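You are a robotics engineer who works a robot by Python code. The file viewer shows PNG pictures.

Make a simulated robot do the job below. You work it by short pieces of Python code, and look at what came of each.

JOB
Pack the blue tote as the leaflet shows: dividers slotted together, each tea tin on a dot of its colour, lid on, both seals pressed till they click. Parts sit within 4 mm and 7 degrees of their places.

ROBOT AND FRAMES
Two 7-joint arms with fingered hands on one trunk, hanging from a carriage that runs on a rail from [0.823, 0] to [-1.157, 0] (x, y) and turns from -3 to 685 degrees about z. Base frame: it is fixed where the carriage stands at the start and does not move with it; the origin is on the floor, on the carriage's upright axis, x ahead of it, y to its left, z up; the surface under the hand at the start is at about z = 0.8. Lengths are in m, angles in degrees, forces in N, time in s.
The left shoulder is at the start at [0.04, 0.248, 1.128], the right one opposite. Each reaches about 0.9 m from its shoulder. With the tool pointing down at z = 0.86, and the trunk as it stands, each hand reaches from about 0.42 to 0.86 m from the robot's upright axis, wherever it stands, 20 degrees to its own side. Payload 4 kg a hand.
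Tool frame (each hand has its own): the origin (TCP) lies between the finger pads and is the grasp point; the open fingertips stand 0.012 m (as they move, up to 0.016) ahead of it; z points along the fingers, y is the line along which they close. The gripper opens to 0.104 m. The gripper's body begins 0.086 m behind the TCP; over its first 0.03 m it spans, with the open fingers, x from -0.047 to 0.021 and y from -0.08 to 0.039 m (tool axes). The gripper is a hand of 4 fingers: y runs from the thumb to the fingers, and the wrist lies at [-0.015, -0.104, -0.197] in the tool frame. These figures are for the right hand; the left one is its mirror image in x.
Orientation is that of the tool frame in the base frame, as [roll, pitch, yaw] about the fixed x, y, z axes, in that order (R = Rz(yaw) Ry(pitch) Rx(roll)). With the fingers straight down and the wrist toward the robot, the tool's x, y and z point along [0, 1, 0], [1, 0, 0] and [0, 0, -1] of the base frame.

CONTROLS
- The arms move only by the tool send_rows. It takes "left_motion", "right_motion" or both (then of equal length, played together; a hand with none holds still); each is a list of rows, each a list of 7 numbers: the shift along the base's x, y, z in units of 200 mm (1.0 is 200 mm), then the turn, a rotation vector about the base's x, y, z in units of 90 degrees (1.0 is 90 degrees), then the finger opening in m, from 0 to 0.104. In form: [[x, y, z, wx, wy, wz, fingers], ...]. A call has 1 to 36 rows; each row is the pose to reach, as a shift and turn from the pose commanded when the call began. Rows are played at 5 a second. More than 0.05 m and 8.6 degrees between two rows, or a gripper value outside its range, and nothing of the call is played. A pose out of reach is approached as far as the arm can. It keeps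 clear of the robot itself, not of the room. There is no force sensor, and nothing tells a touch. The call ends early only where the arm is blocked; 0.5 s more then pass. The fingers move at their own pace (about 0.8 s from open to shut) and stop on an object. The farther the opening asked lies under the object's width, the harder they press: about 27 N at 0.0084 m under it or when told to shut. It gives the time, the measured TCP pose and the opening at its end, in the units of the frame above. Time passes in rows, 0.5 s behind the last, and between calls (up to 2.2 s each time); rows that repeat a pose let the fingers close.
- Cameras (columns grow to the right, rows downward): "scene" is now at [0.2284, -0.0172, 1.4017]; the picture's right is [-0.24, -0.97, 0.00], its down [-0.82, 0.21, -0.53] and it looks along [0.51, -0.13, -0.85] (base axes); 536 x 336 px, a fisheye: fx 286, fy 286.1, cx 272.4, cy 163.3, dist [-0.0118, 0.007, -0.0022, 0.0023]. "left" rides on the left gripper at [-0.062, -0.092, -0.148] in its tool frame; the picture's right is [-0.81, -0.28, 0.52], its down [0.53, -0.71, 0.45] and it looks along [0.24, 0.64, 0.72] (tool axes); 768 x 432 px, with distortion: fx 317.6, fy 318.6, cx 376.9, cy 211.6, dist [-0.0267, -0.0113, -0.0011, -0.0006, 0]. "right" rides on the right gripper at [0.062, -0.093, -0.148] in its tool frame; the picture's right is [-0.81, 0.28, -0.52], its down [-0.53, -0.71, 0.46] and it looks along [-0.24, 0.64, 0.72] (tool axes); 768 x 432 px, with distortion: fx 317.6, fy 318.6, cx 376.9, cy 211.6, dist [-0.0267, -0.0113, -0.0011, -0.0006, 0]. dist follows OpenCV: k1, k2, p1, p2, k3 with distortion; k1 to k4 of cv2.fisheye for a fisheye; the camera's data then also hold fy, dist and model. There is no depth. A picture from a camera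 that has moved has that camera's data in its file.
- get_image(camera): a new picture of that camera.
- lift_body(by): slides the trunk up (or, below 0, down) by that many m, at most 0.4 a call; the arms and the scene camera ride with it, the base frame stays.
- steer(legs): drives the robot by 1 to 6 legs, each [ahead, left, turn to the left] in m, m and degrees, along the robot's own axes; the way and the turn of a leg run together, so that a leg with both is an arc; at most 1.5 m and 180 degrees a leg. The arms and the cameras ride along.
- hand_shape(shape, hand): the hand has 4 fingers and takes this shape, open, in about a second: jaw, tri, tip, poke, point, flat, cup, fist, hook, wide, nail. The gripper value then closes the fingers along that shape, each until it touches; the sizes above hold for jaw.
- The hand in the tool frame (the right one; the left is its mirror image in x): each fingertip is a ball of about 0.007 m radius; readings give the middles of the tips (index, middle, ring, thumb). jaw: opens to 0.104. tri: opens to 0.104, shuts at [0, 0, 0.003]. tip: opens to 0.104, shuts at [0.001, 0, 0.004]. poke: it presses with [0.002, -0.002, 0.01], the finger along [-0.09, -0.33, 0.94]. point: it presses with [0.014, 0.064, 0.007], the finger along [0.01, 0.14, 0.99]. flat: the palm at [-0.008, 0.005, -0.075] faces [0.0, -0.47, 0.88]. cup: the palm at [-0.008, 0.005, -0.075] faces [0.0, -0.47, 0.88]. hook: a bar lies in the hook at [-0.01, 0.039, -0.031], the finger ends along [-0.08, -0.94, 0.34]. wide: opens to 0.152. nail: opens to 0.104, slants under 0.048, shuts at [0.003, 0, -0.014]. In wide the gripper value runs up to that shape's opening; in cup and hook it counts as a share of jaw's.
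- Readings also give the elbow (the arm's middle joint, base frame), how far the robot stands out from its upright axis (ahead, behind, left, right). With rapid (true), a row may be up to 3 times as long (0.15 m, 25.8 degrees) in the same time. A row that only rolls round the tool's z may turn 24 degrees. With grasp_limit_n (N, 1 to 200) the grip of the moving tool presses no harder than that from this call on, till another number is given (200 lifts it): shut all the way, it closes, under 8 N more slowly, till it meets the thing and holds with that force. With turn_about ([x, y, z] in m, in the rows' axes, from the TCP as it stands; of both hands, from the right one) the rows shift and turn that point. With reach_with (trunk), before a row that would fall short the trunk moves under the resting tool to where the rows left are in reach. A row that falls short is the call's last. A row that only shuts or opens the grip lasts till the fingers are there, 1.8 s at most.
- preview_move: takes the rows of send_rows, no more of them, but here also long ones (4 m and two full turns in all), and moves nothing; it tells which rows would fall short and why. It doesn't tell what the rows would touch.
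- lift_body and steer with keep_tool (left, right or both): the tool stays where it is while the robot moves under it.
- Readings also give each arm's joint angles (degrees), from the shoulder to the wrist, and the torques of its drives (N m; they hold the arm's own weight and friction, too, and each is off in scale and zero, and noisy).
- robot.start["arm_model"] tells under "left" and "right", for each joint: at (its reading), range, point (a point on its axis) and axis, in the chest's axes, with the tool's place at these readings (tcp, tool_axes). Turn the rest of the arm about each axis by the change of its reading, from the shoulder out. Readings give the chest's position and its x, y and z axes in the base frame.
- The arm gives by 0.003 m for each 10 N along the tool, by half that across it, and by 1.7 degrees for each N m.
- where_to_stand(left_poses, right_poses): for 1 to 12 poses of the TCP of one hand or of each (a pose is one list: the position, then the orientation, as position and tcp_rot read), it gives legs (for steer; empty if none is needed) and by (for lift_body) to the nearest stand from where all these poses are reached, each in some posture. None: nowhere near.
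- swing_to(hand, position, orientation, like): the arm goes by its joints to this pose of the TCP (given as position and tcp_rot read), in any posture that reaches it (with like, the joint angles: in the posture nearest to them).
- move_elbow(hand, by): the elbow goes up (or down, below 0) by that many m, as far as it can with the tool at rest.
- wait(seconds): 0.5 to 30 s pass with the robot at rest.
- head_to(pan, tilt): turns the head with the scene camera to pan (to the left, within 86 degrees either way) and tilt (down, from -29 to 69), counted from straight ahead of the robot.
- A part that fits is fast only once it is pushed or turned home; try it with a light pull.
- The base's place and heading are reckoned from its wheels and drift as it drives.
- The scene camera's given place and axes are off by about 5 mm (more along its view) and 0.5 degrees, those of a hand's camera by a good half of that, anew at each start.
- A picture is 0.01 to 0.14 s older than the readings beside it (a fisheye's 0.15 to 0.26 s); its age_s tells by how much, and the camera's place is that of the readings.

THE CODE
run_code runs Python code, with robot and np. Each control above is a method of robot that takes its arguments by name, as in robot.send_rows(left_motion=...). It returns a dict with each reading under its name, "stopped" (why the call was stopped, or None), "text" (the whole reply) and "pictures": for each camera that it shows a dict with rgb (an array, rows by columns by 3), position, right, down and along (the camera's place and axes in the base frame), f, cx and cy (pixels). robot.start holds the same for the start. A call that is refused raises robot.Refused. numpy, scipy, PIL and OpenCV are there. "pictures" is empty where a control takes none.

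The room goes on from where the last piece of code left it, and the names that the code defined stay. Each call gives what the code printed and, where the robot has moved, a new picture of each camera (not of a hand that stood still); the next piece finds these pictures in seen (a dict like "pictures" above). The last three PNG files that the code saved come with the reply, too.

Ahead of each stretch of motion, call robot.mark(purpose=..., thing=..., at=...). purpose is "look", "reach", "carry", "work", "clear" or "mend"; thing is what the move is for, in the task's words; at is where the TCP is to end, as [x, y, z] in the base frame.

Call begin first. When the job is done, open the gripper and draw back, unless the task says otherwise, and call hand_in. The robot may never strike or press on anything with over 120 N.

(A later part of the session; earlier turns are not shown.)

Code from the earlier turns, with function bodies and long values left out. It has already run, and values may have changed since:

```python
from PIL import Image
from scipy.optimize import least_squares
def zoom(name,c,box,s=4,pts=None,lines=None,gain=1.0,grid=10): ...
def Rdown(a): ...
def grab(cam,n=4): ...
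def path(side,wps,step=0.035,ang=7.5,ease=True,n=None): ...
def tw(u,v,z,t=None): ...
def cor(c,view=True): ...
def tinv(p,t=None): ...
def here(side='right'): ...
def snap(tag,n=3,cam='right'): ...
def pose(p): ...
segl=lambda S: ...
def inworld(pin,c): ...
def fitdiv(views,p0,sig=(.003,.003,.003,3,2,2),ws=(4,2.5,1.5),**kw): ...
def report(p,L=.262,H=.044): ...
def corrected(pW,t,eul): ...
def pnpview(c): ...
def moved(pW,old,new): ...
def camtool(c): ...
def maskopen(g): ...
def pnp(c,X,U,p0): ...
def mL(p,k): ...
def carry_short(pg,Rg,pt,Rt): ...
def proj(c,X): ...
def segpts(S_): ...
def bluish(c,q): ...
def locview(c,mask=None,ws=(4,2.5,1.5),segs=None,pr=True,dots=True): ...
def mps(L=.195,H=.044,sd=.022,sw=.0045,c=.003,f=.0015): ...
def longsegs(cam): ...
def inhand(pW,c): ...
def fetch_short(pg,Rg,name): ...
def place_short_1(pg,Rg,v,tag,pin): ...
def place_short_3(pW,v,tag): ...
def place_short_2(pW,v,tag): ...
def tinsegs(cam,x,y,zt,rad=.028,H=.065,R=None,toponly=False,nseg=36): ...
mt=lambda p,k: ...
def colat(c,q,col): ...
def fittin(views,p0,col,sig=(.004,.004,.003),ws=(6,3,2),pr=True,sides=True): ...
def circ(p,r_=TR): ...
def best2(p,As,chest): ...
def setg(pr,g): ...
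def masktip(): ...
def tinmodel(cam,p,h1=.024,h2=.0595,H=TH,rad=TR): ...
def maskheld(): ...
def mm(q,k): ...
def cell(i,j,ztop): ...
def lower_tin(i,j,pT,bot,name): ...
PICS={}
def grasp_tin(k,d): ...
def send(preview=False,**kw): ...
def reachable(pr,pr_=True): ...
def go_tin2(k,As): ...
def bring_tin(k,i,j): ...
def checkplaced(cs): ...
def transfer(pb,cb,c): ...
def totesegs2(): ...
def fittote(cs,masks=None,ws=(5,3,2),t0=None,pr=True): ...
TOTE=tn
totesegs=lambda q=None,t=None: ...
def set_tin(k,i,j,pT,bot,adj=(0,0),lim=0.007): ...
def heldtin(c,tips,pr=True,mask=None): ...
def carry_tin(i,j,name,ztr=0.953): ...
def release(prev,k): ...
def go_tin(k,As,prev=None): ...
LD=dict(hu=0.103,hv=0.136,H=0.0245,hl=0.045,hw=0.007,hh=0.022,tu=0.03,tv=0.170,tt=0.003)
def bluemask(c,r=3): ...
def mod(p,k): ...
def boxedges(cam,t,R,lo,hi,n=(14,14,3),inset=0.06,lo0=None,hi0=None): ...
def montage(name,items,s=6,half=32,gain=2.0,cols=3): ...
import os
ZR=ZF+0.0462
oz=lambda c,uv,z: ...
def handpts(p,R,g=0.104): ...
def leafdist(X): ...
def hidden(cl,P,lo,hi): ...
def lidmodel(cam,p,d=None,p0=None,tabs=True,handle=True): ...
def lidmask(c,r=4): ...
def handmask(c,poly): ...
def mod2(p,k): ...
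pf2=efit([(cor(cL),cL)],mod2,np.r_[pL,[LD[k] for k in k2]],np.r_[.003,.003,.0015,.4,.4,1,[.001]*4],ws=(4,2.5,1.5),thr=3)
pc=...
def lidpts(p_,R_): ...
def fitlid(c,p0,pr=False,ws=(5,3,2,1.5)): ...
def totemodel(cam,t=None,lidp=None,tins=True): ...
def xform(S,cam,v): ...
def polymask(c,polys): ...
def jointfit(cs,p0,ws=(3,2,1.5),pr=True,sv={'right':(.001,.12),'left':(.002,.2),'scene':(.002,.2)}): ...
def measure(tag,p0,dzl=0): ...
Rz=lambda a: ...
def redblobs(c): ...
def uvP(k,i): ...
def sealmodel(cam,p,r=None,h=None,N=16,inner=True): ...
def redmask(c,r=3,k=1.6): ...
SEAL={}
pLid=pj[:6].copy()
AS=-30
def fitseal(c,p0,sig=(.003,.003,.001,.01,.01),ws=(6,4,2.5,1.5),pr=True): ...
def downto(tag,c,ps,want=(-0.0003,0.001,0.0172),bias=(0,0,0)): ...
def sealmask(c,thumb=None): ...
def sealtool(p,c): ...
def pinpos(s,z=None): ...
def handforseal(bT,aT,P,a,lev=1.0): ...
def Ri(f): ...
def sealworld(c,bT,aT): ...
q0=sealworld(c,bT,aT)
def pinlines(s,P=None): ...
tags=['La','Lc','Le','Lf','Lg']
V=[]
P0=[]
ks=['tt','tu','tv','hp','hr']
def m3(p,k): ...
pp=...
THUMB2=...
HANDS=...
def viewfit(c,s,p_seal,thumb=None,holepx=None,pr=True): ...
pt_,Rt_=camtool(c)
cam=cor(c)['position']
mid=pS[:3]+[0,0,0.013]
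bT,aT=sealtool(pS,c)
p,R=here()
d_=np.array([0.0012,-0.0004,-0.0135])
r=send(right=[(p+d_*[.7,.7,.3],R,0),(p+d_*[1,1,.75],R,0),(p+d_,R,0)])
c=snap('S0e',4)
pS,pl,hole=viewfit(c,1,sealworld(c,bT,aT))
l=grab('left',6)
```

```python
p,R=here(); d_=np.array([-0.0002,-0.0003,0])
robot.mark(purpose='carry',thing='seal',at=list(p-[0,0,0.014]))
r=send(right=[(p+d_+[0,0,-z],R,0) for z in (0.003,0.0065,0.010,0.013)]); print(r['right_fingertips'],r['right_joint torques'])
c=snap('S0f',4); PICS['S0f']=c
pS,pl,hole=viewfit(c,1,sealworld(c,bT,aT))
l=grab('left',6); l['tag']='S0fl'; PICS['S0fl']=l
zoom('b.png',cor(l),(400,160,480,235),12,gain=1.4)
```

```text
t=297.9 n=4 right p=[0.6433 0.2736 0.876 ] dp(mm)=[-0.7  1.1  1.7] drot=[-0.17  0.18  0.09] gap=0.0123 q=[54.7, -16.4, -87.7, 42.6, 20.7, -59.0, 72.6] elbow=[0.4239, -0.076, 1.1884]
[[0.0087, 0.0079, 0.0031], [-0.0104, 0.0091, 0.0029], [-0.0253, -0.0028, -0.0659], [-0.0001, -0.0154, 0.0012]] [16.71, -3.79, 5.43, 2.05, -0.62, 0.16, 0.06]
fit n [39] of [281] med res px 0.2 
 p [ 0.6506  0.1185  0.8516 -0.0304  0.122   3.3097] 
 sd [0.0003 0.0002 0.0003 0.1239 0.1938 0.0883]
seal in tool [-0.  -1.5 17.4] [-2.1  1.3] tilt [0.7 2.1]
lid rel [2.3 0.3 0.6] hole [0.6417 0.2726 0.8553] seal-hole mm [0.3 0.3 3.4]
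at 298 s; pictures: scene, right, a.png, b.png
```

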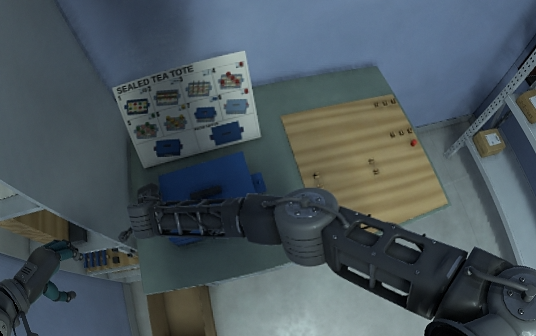

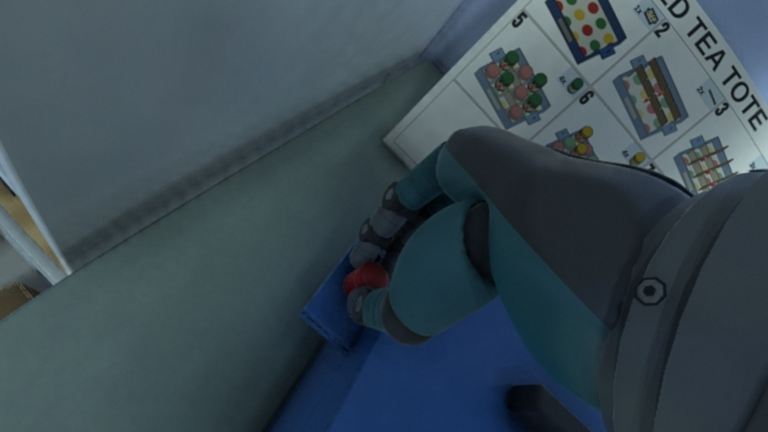

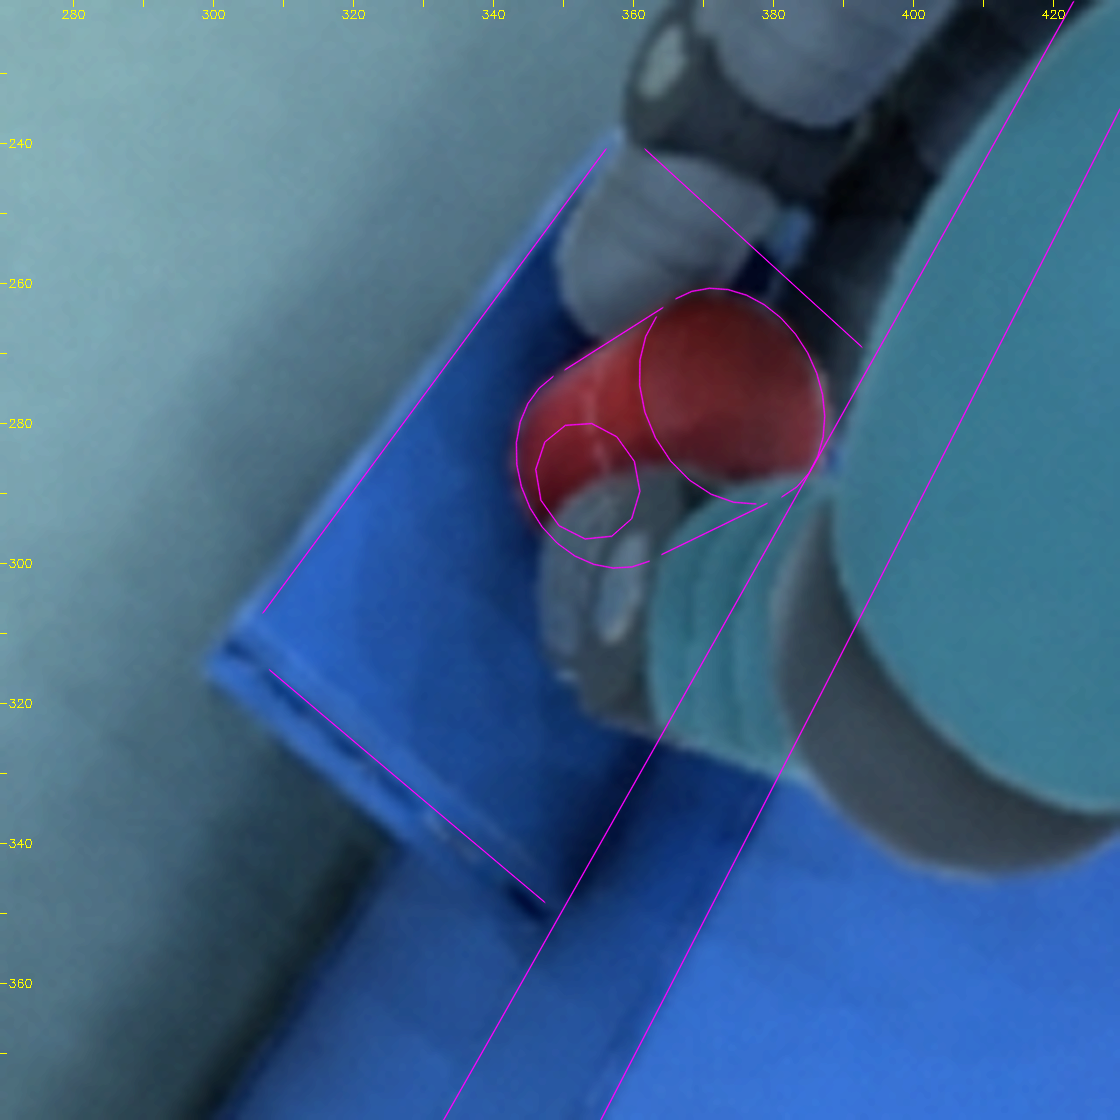

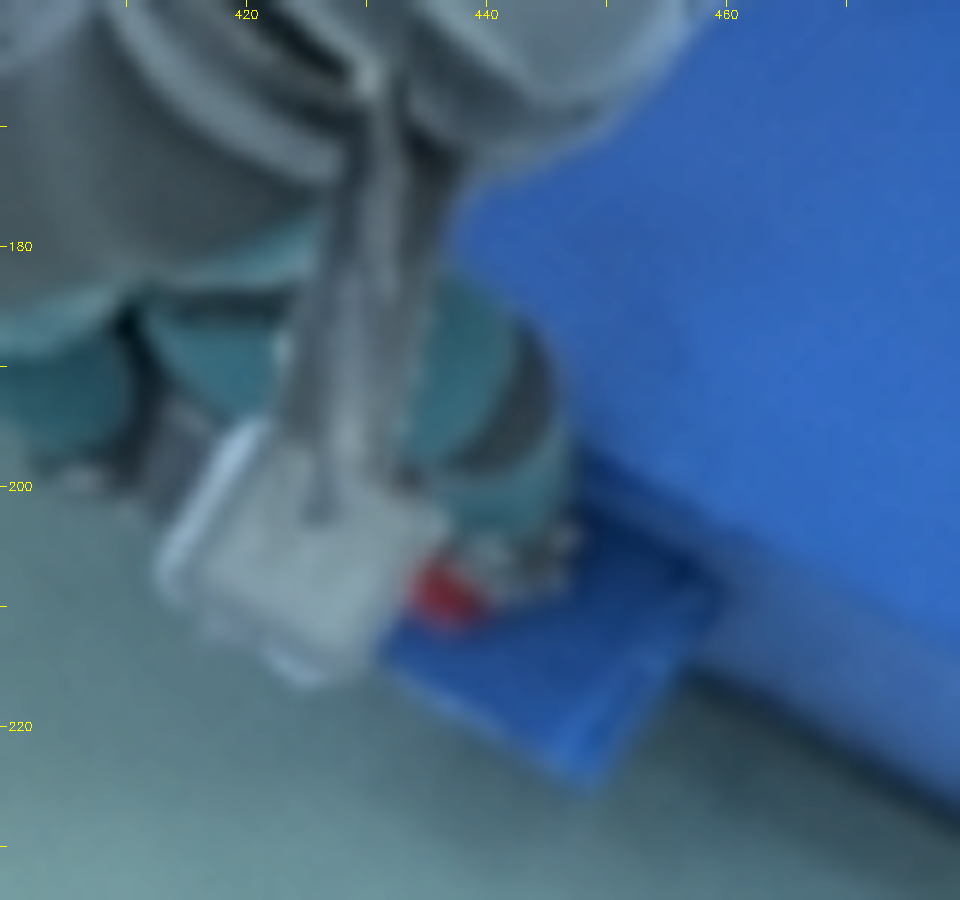

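```python
p,R=here(); pz=p.copy()
robot.mark(purpose='work',thing='seal',at=list(p-[0,0,0.002]))
r=send(right=[(p+[0,0,-z],R,0) for z in (0.001,0.004,0.007,0.009)],grasp_limit_n=24); print(r['right_fingertips'],r['right_joint torques'])
c=snap('S0g',4); PICS['S0g']=c
pS,pl,hole=viewfit(c,1,sealworld(c,bT,aT))
l=grab('left',6); l['tag']='S0gl'; PICS['S0gl']=l
zoom('b.png',cor(l),(400,160,480,235),12,gain=1.4)
```

```text
t=298.9 n=4 right p=[0.6437 0.2745 0.8733] dp(mm)=[-0.3  2.   8. ] drot=[-0.14  0.08  0.2 ] gap=0.008 q=[54.5, -17.2, -87.7, 41.1, 20.5, -58.2, 72.3] elbow=[0.4231, -0.0694, 1.1876]
[[0.0101, 0.0062, 0.0033], [-0.0089, 0.0082, 0.0016], [-0.0253, -0.0028, -0.0659], [-0.0009, -0.0159, 0.0035]] [10.09, -1.76, 3.37, 0.17, -0.13, 0.79, 0.17]
fit n [43] of [281] med res px 0.19 
 p [0.6499 0.1182 0.8509 0.0192 0.1274 3.0865] 
 sd [0.0003 0.0002 0.0003 0.1254 0.1935 0.089 ]
seal in tool [-0.6 -2.1 16.1] [ 0.4 -0.4] tilt [-1.4 -0.3]
lid rel [ 1.6  0.1 -0.2] hole [0.6416 0.2724 0.8547] seal-hole mm [0.1 0.1 2.3]
at 299 s; pictures: scene, right, a.png, b.png
```

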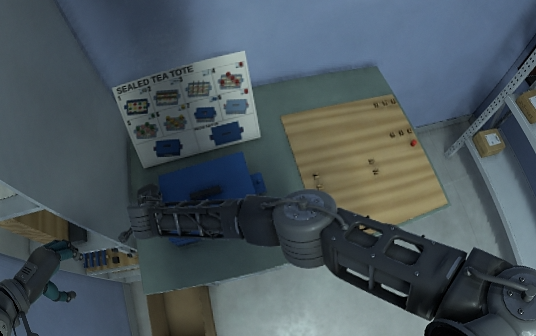

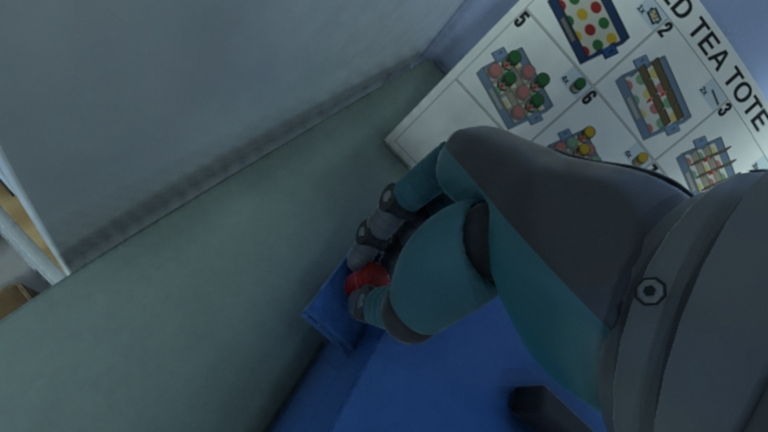

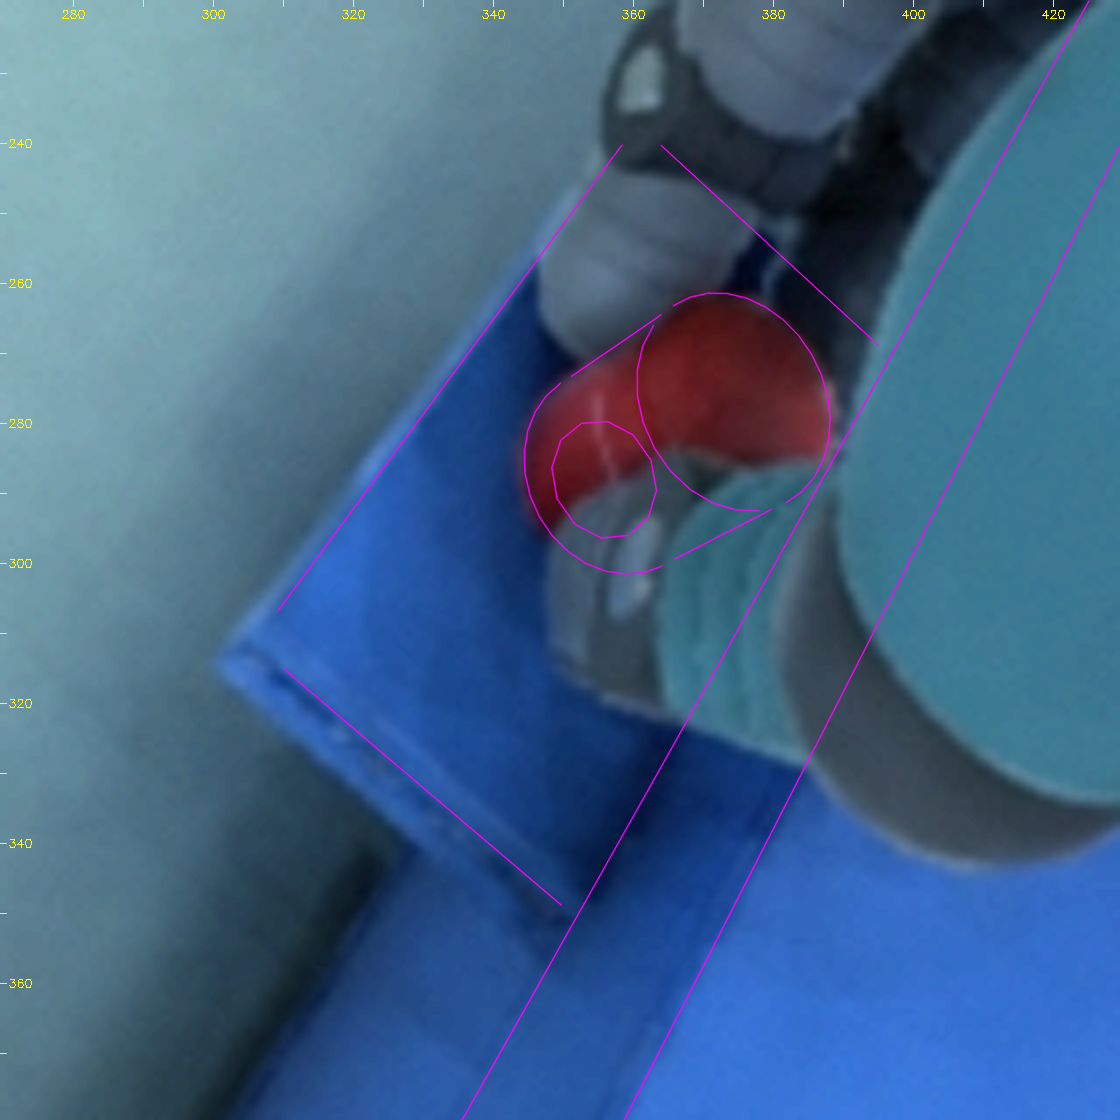

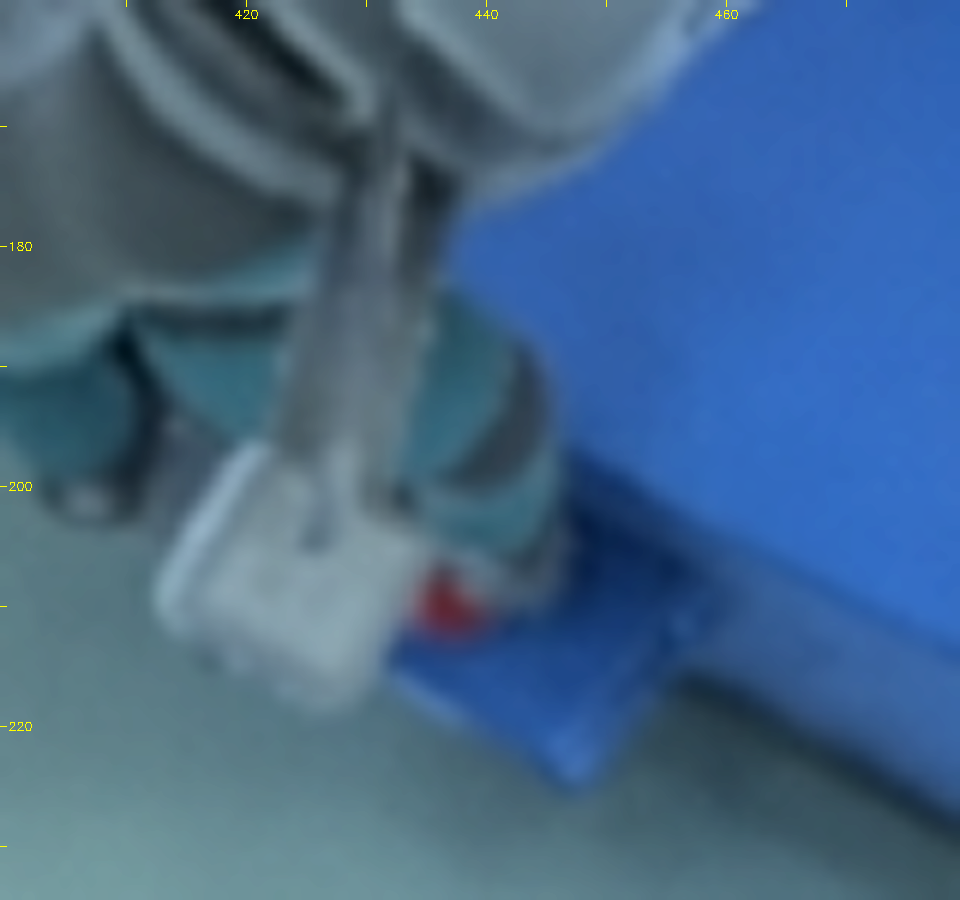

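```python
p,R=here()
r=send(right=[(p+[0,0,-z],R,0) for z in (0.002,0.0045)],grasp_limit_n=200); print(r['right_fingertips'],r['right_joint torques'])
c=snap('S0h',4); PICS['S0h']=c
pS,pl,hole=viewfit(c,1,sealworld(c,*sealtool(pS,PICS['S0g'])))
ims=[zoom('_t.png',cor(PICS[k]),(290,235,400,360),5,gain=2.6) for k in('S0f','S0g','S0h')]; Image.fromarray(np.hstack(ims)).save('b.png'); os.remove('_t.png')
```

```text
t=299.6 n=2 right p=[0.6441 0.2738 0.8696] dp(mm)=[0.1 1.3 8.8] drot=[-0.24  0.05  0.2 ] gap=0.0073 q=[54.3, -17.9, -87.7, 39.4, 20.3, -57.3, 72.2] elbow=[0.4191, -0.0687, 1.1871]
[[0.0109, 0.0036, 0.001], [-0.0097, 0.0064, 0.0012], [-0.0253, -0.0028, -0.0659], [-0.0015, -0.0164, 0.0019]] [8.31, -2.15, 2.49, -0.16, 0.14, 0.96, 0.18]
fit n [40] of [281] med res px 0.26 
 p [ 0.6507  0.1187  0.8496 -0.027   0.146   3.046 ] 
 sd [0.0003 0.0002 0.0003 0.1303 0.1935 0.0925]
seal in tool [-2.3 -2.5 15.4] [0.3 4. ] tilt [-2.5  3.8]
lid rel [ 2.4  0.5 -1.4] hole [0.6425 0.2729 0.8534] seal-hole mm [ 0.9 -1.3 -0.8]
at 300 s; pictures: scene, right, a.png, b.png
```

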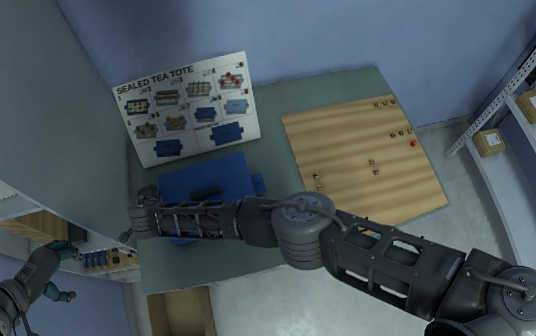

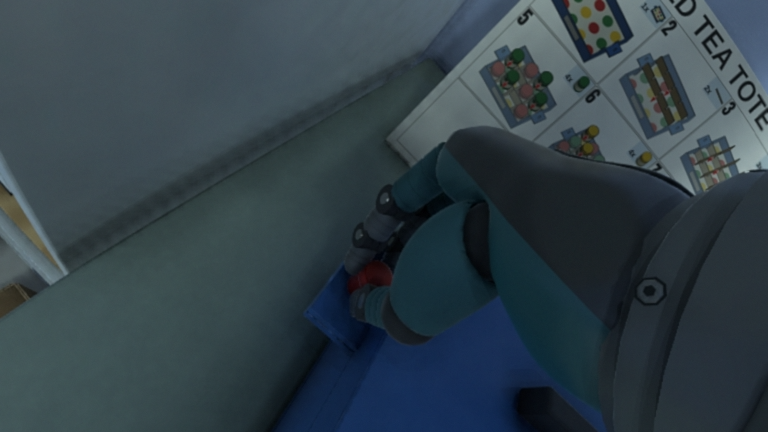

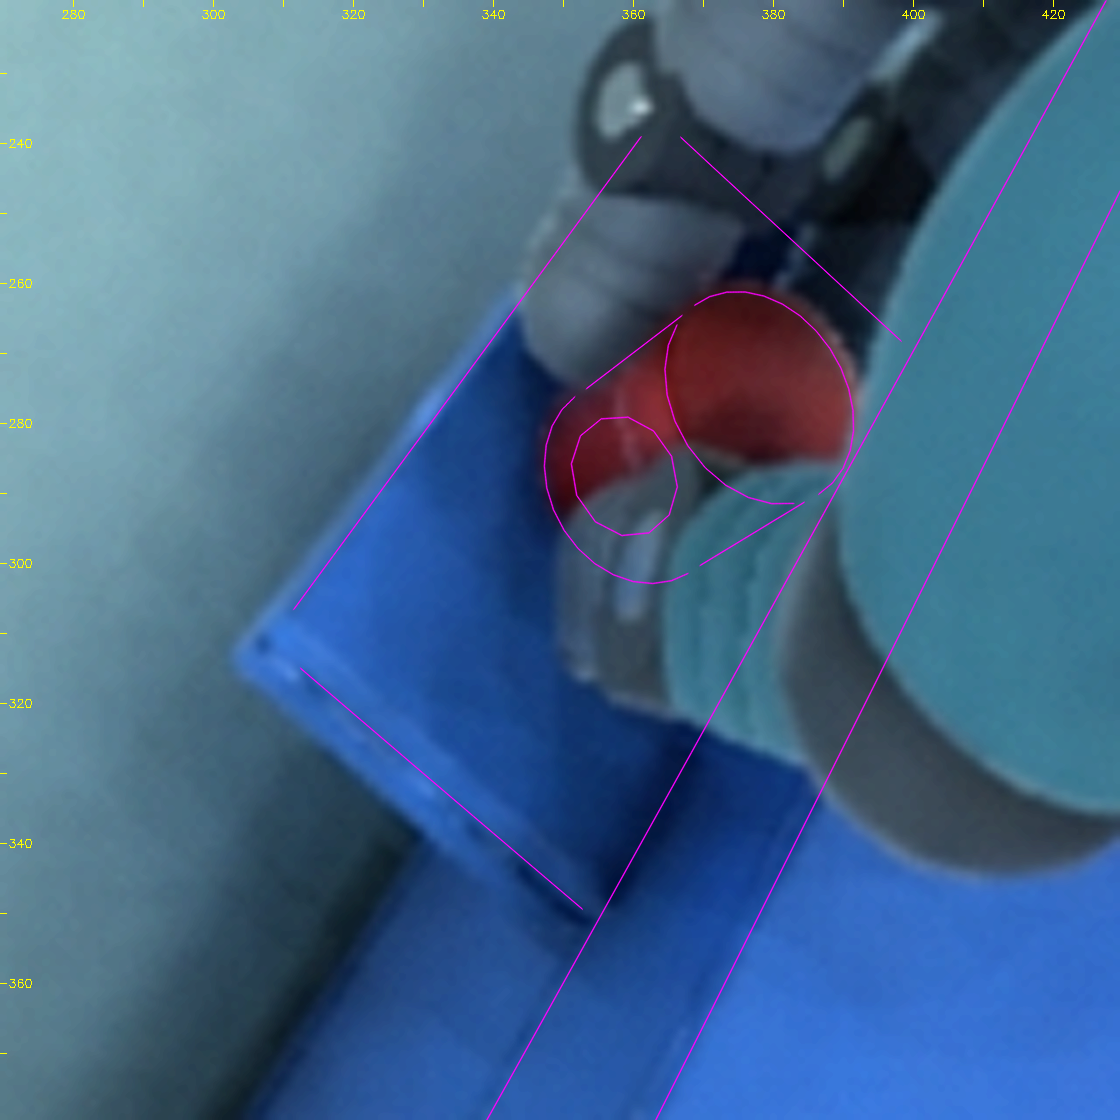

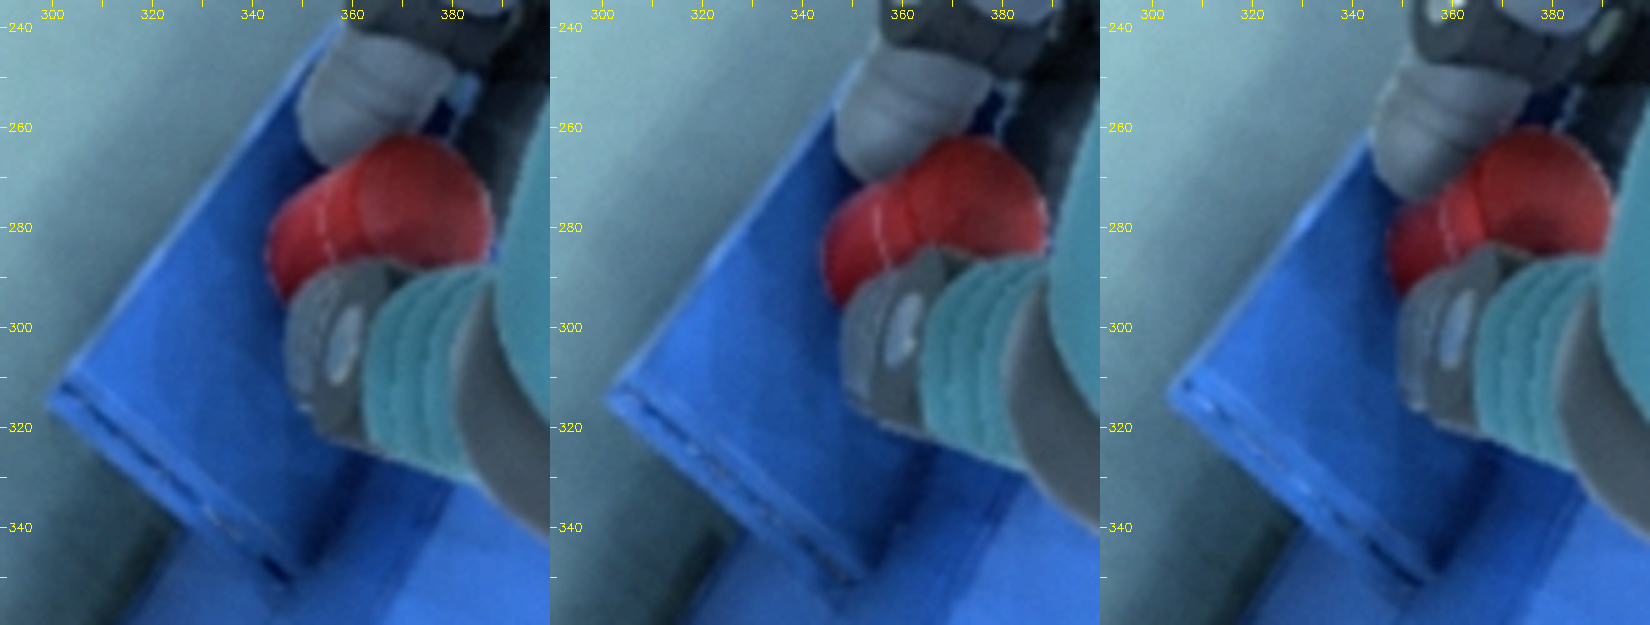

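```python
p,R=here()
robot.mark(purpose='work',thing='seal',at=list(p+[0,0,0.015]))
r=send(right=[(p+[0,0,z],R,0) for z in (0.005,0.0085,0.0095,0.0125,0.0155)],grasp_limit_n=4); print(r['right_fingertips'],r['right_joint torques'])
c=snap('S0i',4); PICS['S0i']=c
ims=[zoom('_t.png',cor(PICS[k]),(290,235,400,360),5,gain=2.6) for k in('S0f','S0h','S0i')]; Image.fromarray(np.hstack(ims)).save('b.png'); os.remove('_t.png')
pS,pl,hole=viewfit(c,1,np.r_[0.6418,0.2725,0.857,0,0])
```

```text
t=301.1 n=5 right p=[0.6437 0.2736 0.8742] dp(mm)=[-0.3  1.1 -2.1] drot=[-0.17  0.18  0.09] gap=0.0074 q=[54.4, -16.6, -87.3, 42.1, 20.2, -58.7, 72.3] elbow=[0.4242, -0.0756, 1.1857]
[[0.0088, 0.0096, 0.0042], [-0.009, 0.01, 0.0036], [-0.0248, -0.0049, -0.0648], [-0.0014, -0.015, 0.0029]] [19.86, -5.48, 6.77, 2.42, -0.74, -0.17, -0.08]
fit n [46] of [281] med res px 0.35 
 p [ 0.651   0.1185  0.8529 -0.1174  0.1939  3.7919] 
 sd [0.0003 0.0002 0.0003 0.1377 0.1932 0.0908]
seal in tool [ 0.1 -0.3 15.2] [-0.3 -1.5] tilt [-0.5 -1.2]
lid rel [2.7 0.3 1.9] hole [0.6408 0.2726 0.8564] seal-hole mm [ 3.1 -1.2  2.4]
at 301 s; pictures: scene, right, b.png, a.png
```

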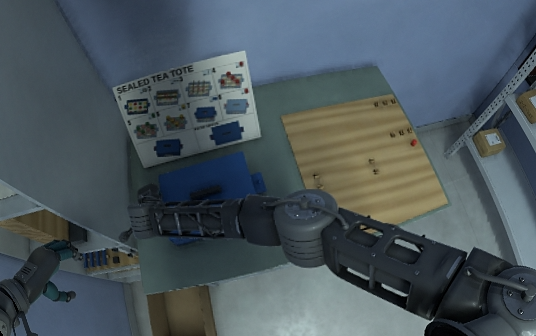

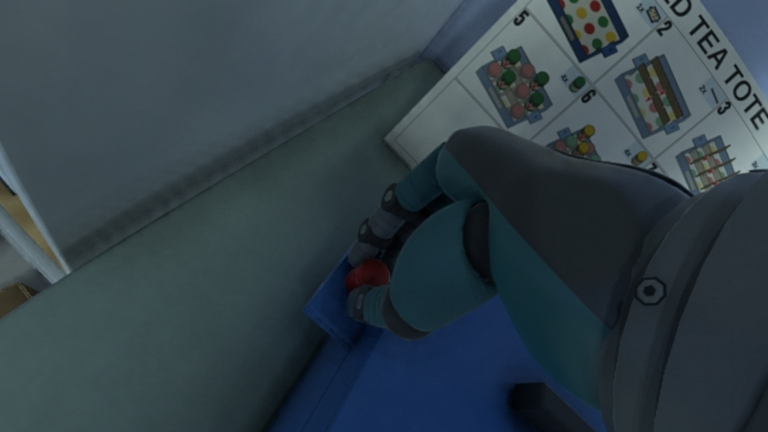

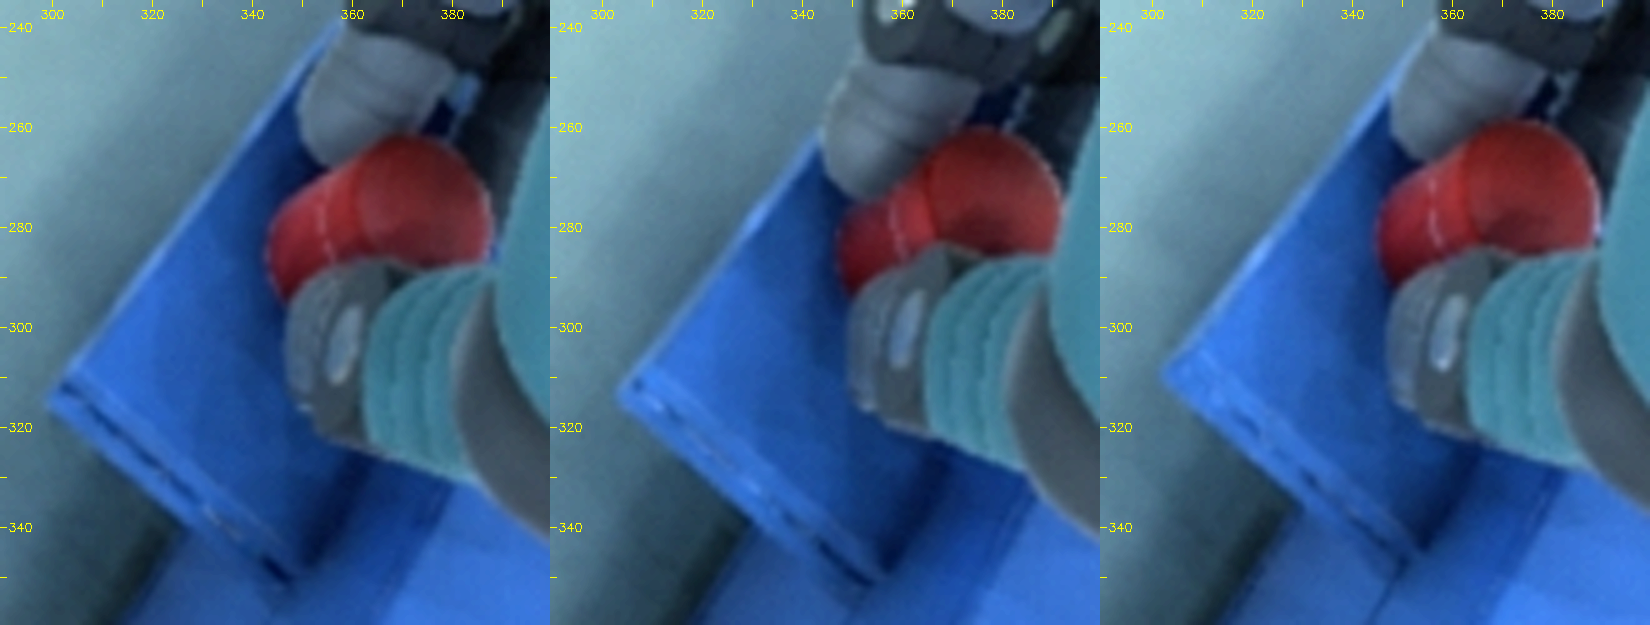

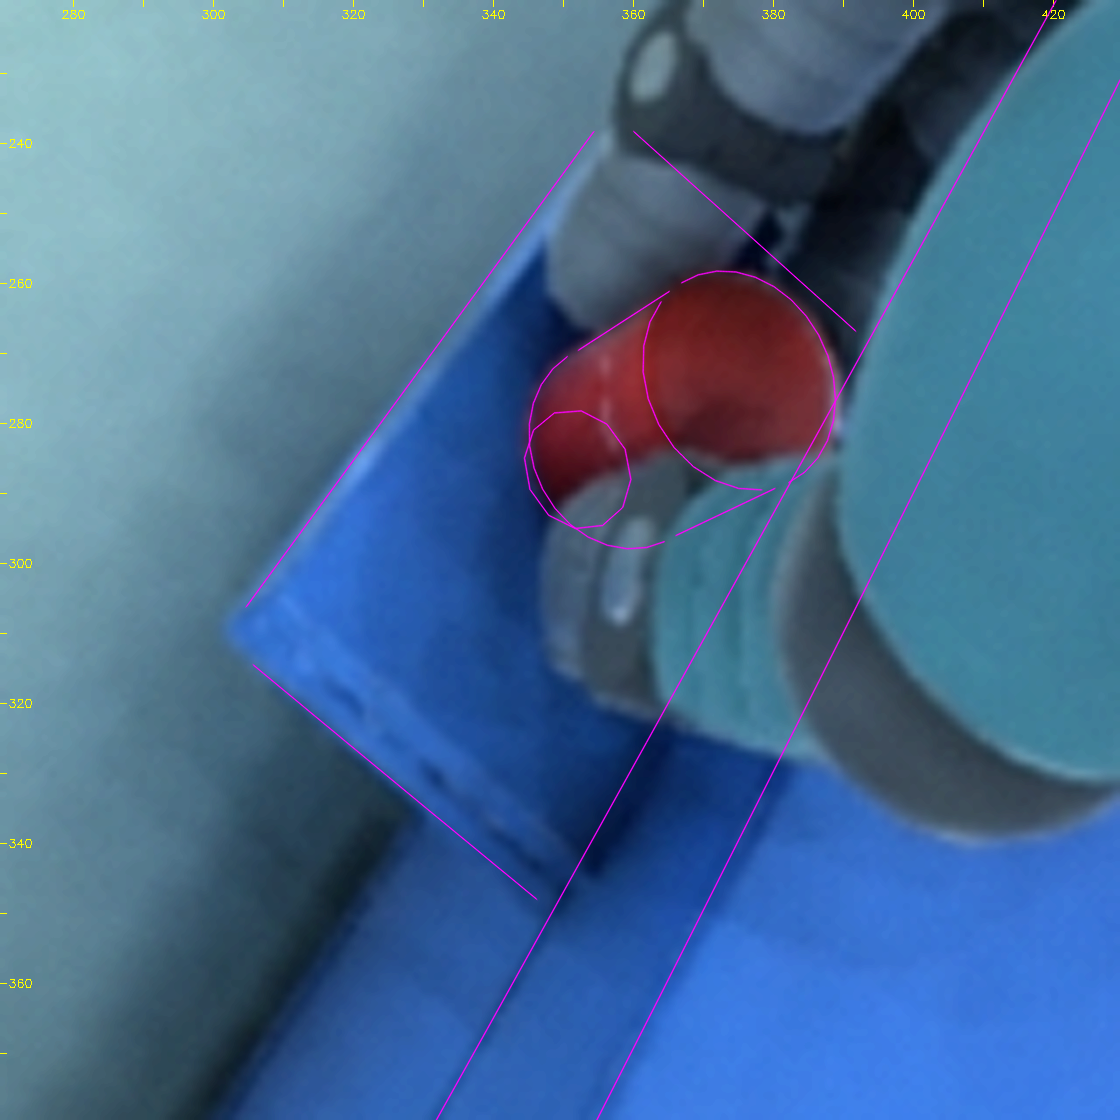

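```python
p,R=here()
robot.mark(purpose='clear',thing='seal',at=list(p+[0,0,0.035]))
rows=[(p+[0,0,-0.004],R,0),(p+[0,0,-0.004],R,0.031),(p+[0,0,0.004],R,0.031),(p+[0,0,0.020],R,0.031),(p+[0,0,0.036],R,0.031)]
r=send(right=rows,grasp_limit_n=15); print(r['right_fingertips'])
c=snap('S0j',5); PICS['S0j']=c
zoom('b.png',cor(c),(270,240,400,380),8,gain=2.4)
l=grab('left',6); l['tag']='S0jl'; PICS['S0jl']=l
zoom('c.png',cor(l),(400,160,480,235),12,gain=1.4)
```

```text
t=303.3 n=5 right p=[0.6449 0.2721 0.9124] dp(mm)=[ 0.9 -0.4  0.1] drot=[-0.14  0.08 -0.  ] gap=0.0303 q=[57.7, -13.1, -86.9, 51.1, 22.8, -64.7, 72.7] elbow=[0.4396, -0.0925, 1.1973]
[[0.0092, 0.0228, 0.004], [-0.0087, 0.022, 0.004], [-0.0249, -0.0073, -0.055], [0.0007, -0.0238, 0.0031]]
at 303 s; pictures: scene, right, b.png, c.png
```

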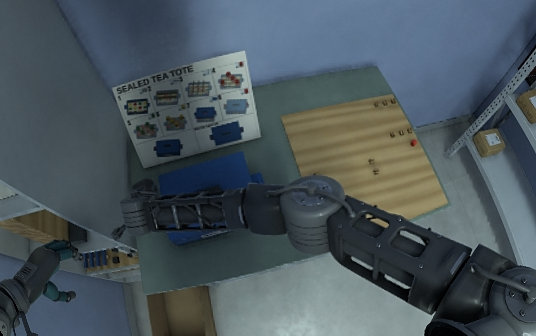

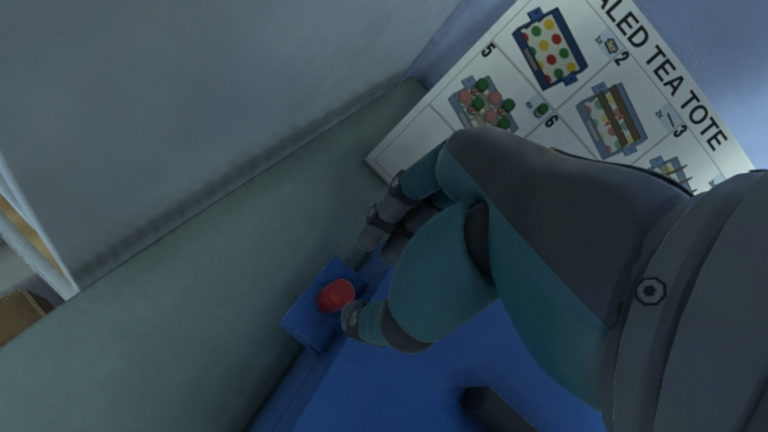

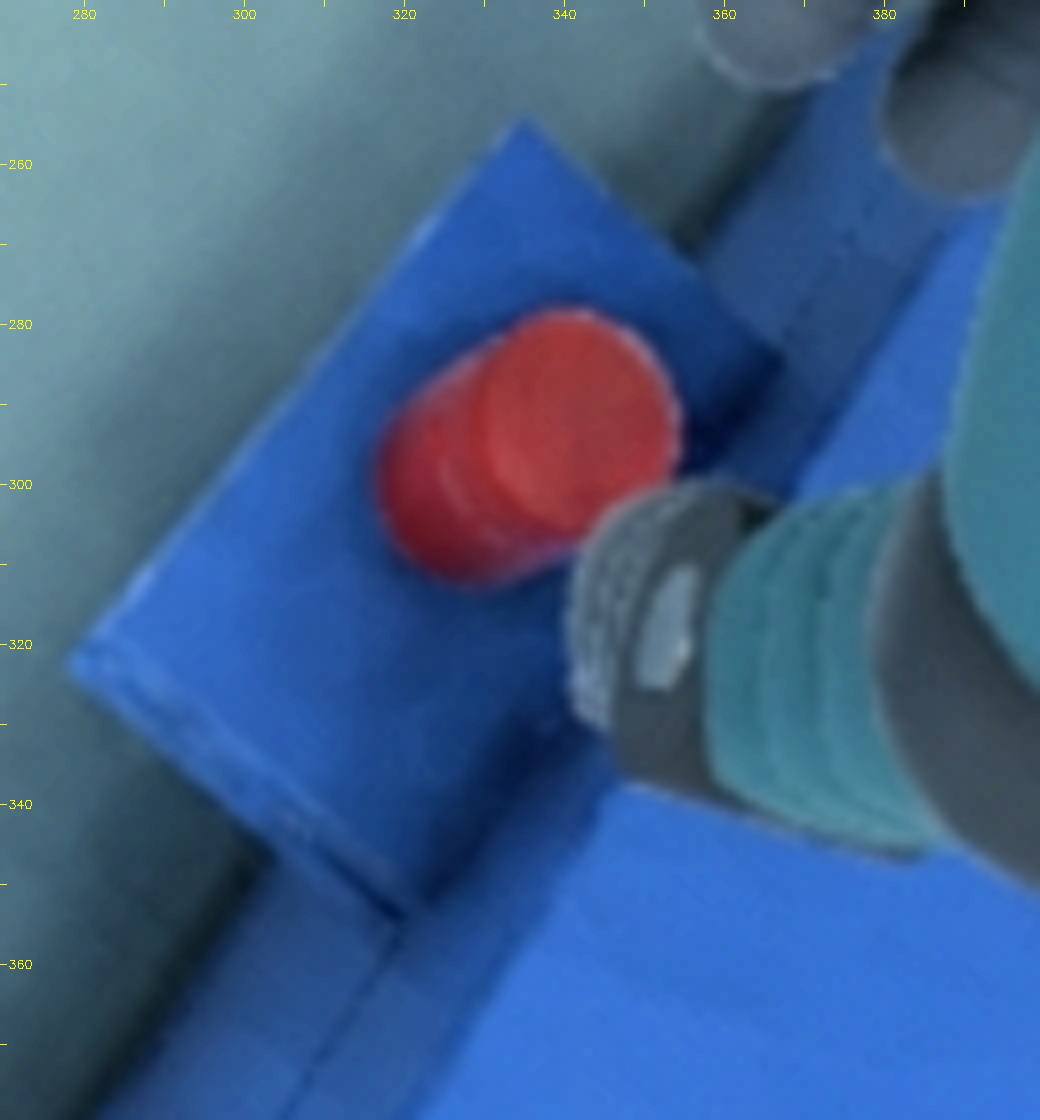

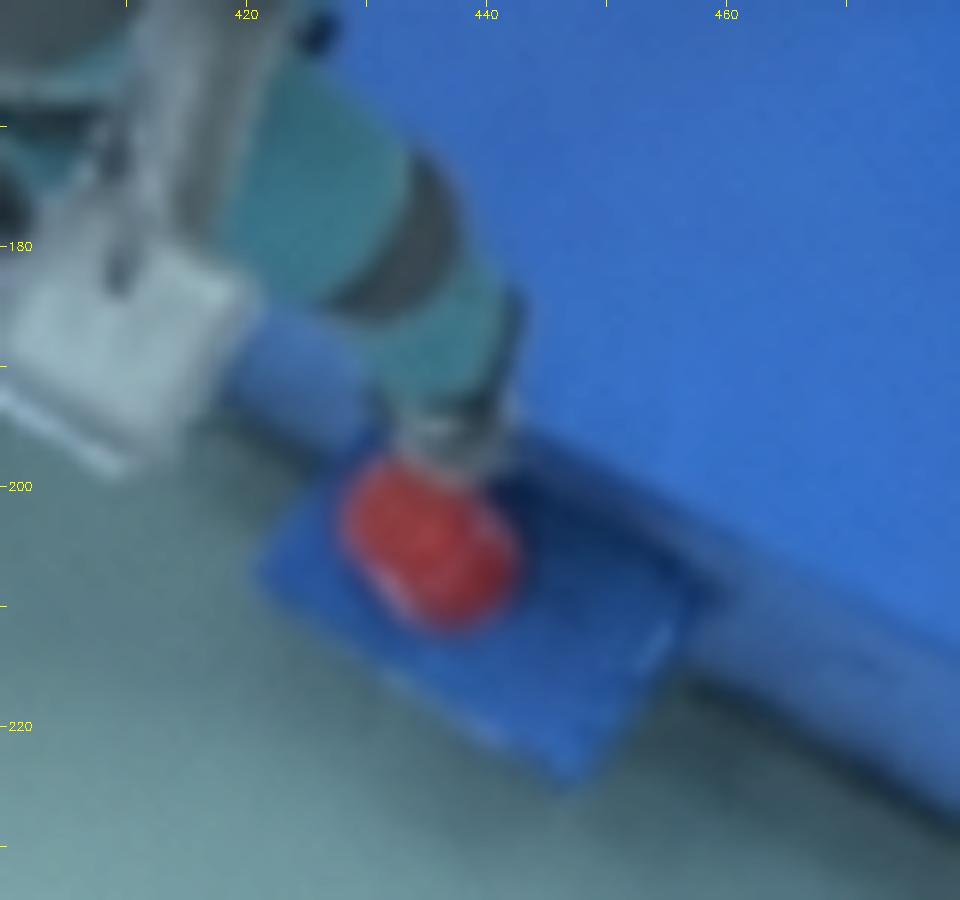

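```python
c=PICS['S0j']; cc=cor(c)
U=np.array([(335,254.2),(282,318.5),(367.5,284),(323,352.5)]); Lc=np.array([(.03,.170),(-.03,.170),(.03,.136),(-.03,.136)])
def rs(z):
    t=np.array([TOTE[0]+z[0]*1e-3,TOTE[1]+z[1]*1e-3,TOTE[2]+z[3]]); X=np.array([tw(u,v,ZR+.004+z[2]*1e-3,t) for u,v in Lc])
    return np.r_[((proj(cc,X)-U)/0.5).ravel(),z[2]/1.0,z[3]/0.7]
s_=least_squares(rs,np.zeros(4)); z=s_.x; print('tab shift',z,'res',np.round(s_.fun,1))
tt_=np.array([TOTE[0]+z[0]*1e-3,TOTE[1]+z[1]*1e-3,TOTE[2]+z[3]]); hole=tw(0,.1544,ZR+.004+z[2]*1e-3,tt_)
cs_=dict(c); cs_['mask']=redmask(c)|handmask(c,[(338,312),(343,303),(350,298),(358,296),(380,296),(380,340),(338,340)])
for sg in ((.0004,.0004,.004,.01,.01),(.001,.001,.004,2,2)):
    pS=fitseal(cs_,np.r_[hole,0,0],sig=sg,ws=(4,3,2,1.5),pr=False); print('seal-hole',np.round((pS[:3]-hole)*1000,1),pS[3:])
zoom('a.png',cc,(270,240,400,380),8,gain=2.4,lines=segl(sealmodel(cc['position'],np.r_[hole,0,0]))+[[tw(u,v,hole[2],tt_) for u,v in Lc[[2,0,1,3]]]])
```

```text
tab shift [ 2.2697 -0.0964  0.0654 -0.6946] res [-0.8 -0.7  1.3 -0.4 -0.4  0.  -0.3  1.   0.1 -1. ]
seal-hole [-0.8 -0.5  2. ] [-0.      0.0001]
seal-hole [-2.8 -0.1  5.4] [-0.0432  0.9152]
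at 303 s; pictures: a.png
```

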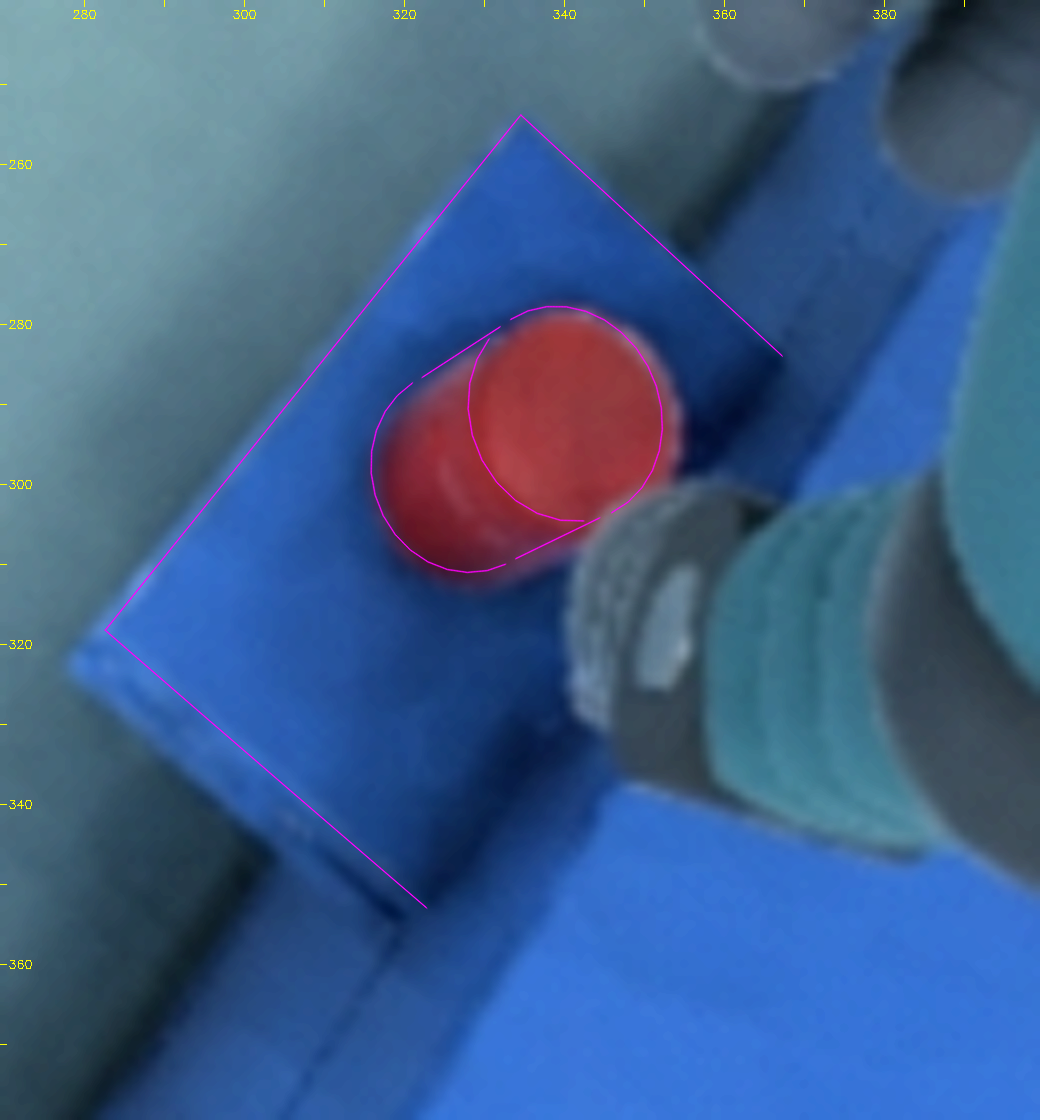

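```python
cs_=dict(PICS['S0b']); cs_['mask']=redmask(cs_); s1=fitseal(cs_,np.r_[SEAL[1][:3],0,0],pr=False); print(s1)
S1=(SEAL[1][:3]+s1[:3])/2; hov=np.r_[S1[:2],0.866]
p,R=here(); GS=0.036
rows=path('right',[(p+[0.001,-0.04,0.022],R,GS),([0.648,0.08,0.945],Rdown(8),GS),([0.655,-0.25,0.935],Rdown(-12),GS),(hov+[-0.002,0.03,0.015],Rdown(AS),GS),(hov,Rdown(AS),GS,0.02)],step=0.045)
rows=[(a,b,GS) for a,b,g in rows]
print(len(rows),reachable(rows+[(np.r_[S1[:2],0.822],Rdown(AS),GS)])); print(np.round([a for a,b,g in rows[:6]],3))
assert reachable(rows+[(np.r_[S1[:2],0.822],Rdown(AS),GS)])
robot.mark(purpose='reach',thing='seal',at=[S1[0],S1[1],0.826])
r=send(right=rows); print(r['right_fingertips'])
c=snap('S1a',3); PICS['S1a']=c; c['mask']=redmask(c)
ps=fitseal(c,np.r_[S1,0,0])
pt_,Rt_=camtool(c); print('seal base in tool',Rt_.T@(ps[:3]-pt_))
zoom('a.png',cor(c),(260,200,440,360),6,lines=segl(sealmodel(cor(c)['position'],ps)),gain=1.5)
l=grab('left',6); l['tag']='seal1_l'; s=grab('scene',6); s['tag']='seal1_s'; PICS['seal1_l']=l; PICS['seal1_s']=s
zoom('b.png',cor(l),(390,50,630,260),5,gain=1.3)
zoom('c.png',cor(s),(140,135,290,260),7,gain=1.8)
```

```text
[ 0.6693 -0.6075  0.8088  0.0002  0.    ]
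23 True
[[0.645 0.252 0.926]
 [0.645 0.214 0.937]
 [0.646 0.172 0.941]
 [0.647 0.128 0.944]
 [0.648 0.085 0.945]
 [0.649 0.043 0.945]]
t=308.5 n=23 right p=[ 0.6683 -0.605   0.8653] dp(mm)=[-0.   2.5 -0.7] drot=[-0.07  0.27  0.2 ] gap=0.0349 q=[44.1, 81.1, -87.6, 74.2, 43.2, -22.5, 75.7] elbow=[0.3097, -0.5387, 1.3013]
[[0.0094, 0.0254, 0.0045], [-0.0093, 0.025, 0.0048], [-0.0249, -0.0073, -0.055], [-0.0002, -0.0261, 0.0028]]
fit n [56] of [56] med res px 0.2 
 p [ 0.6698 -0.6071  0.8088  0.0002 -0.    ] 
 sd [0.0002 0.0003 0.0007 0.01   0.01  ]
seal base in tool [0.001  0.0012 0.057 ]
at 308 s; pictures: scene, right, a.png, b.png, c.png
```

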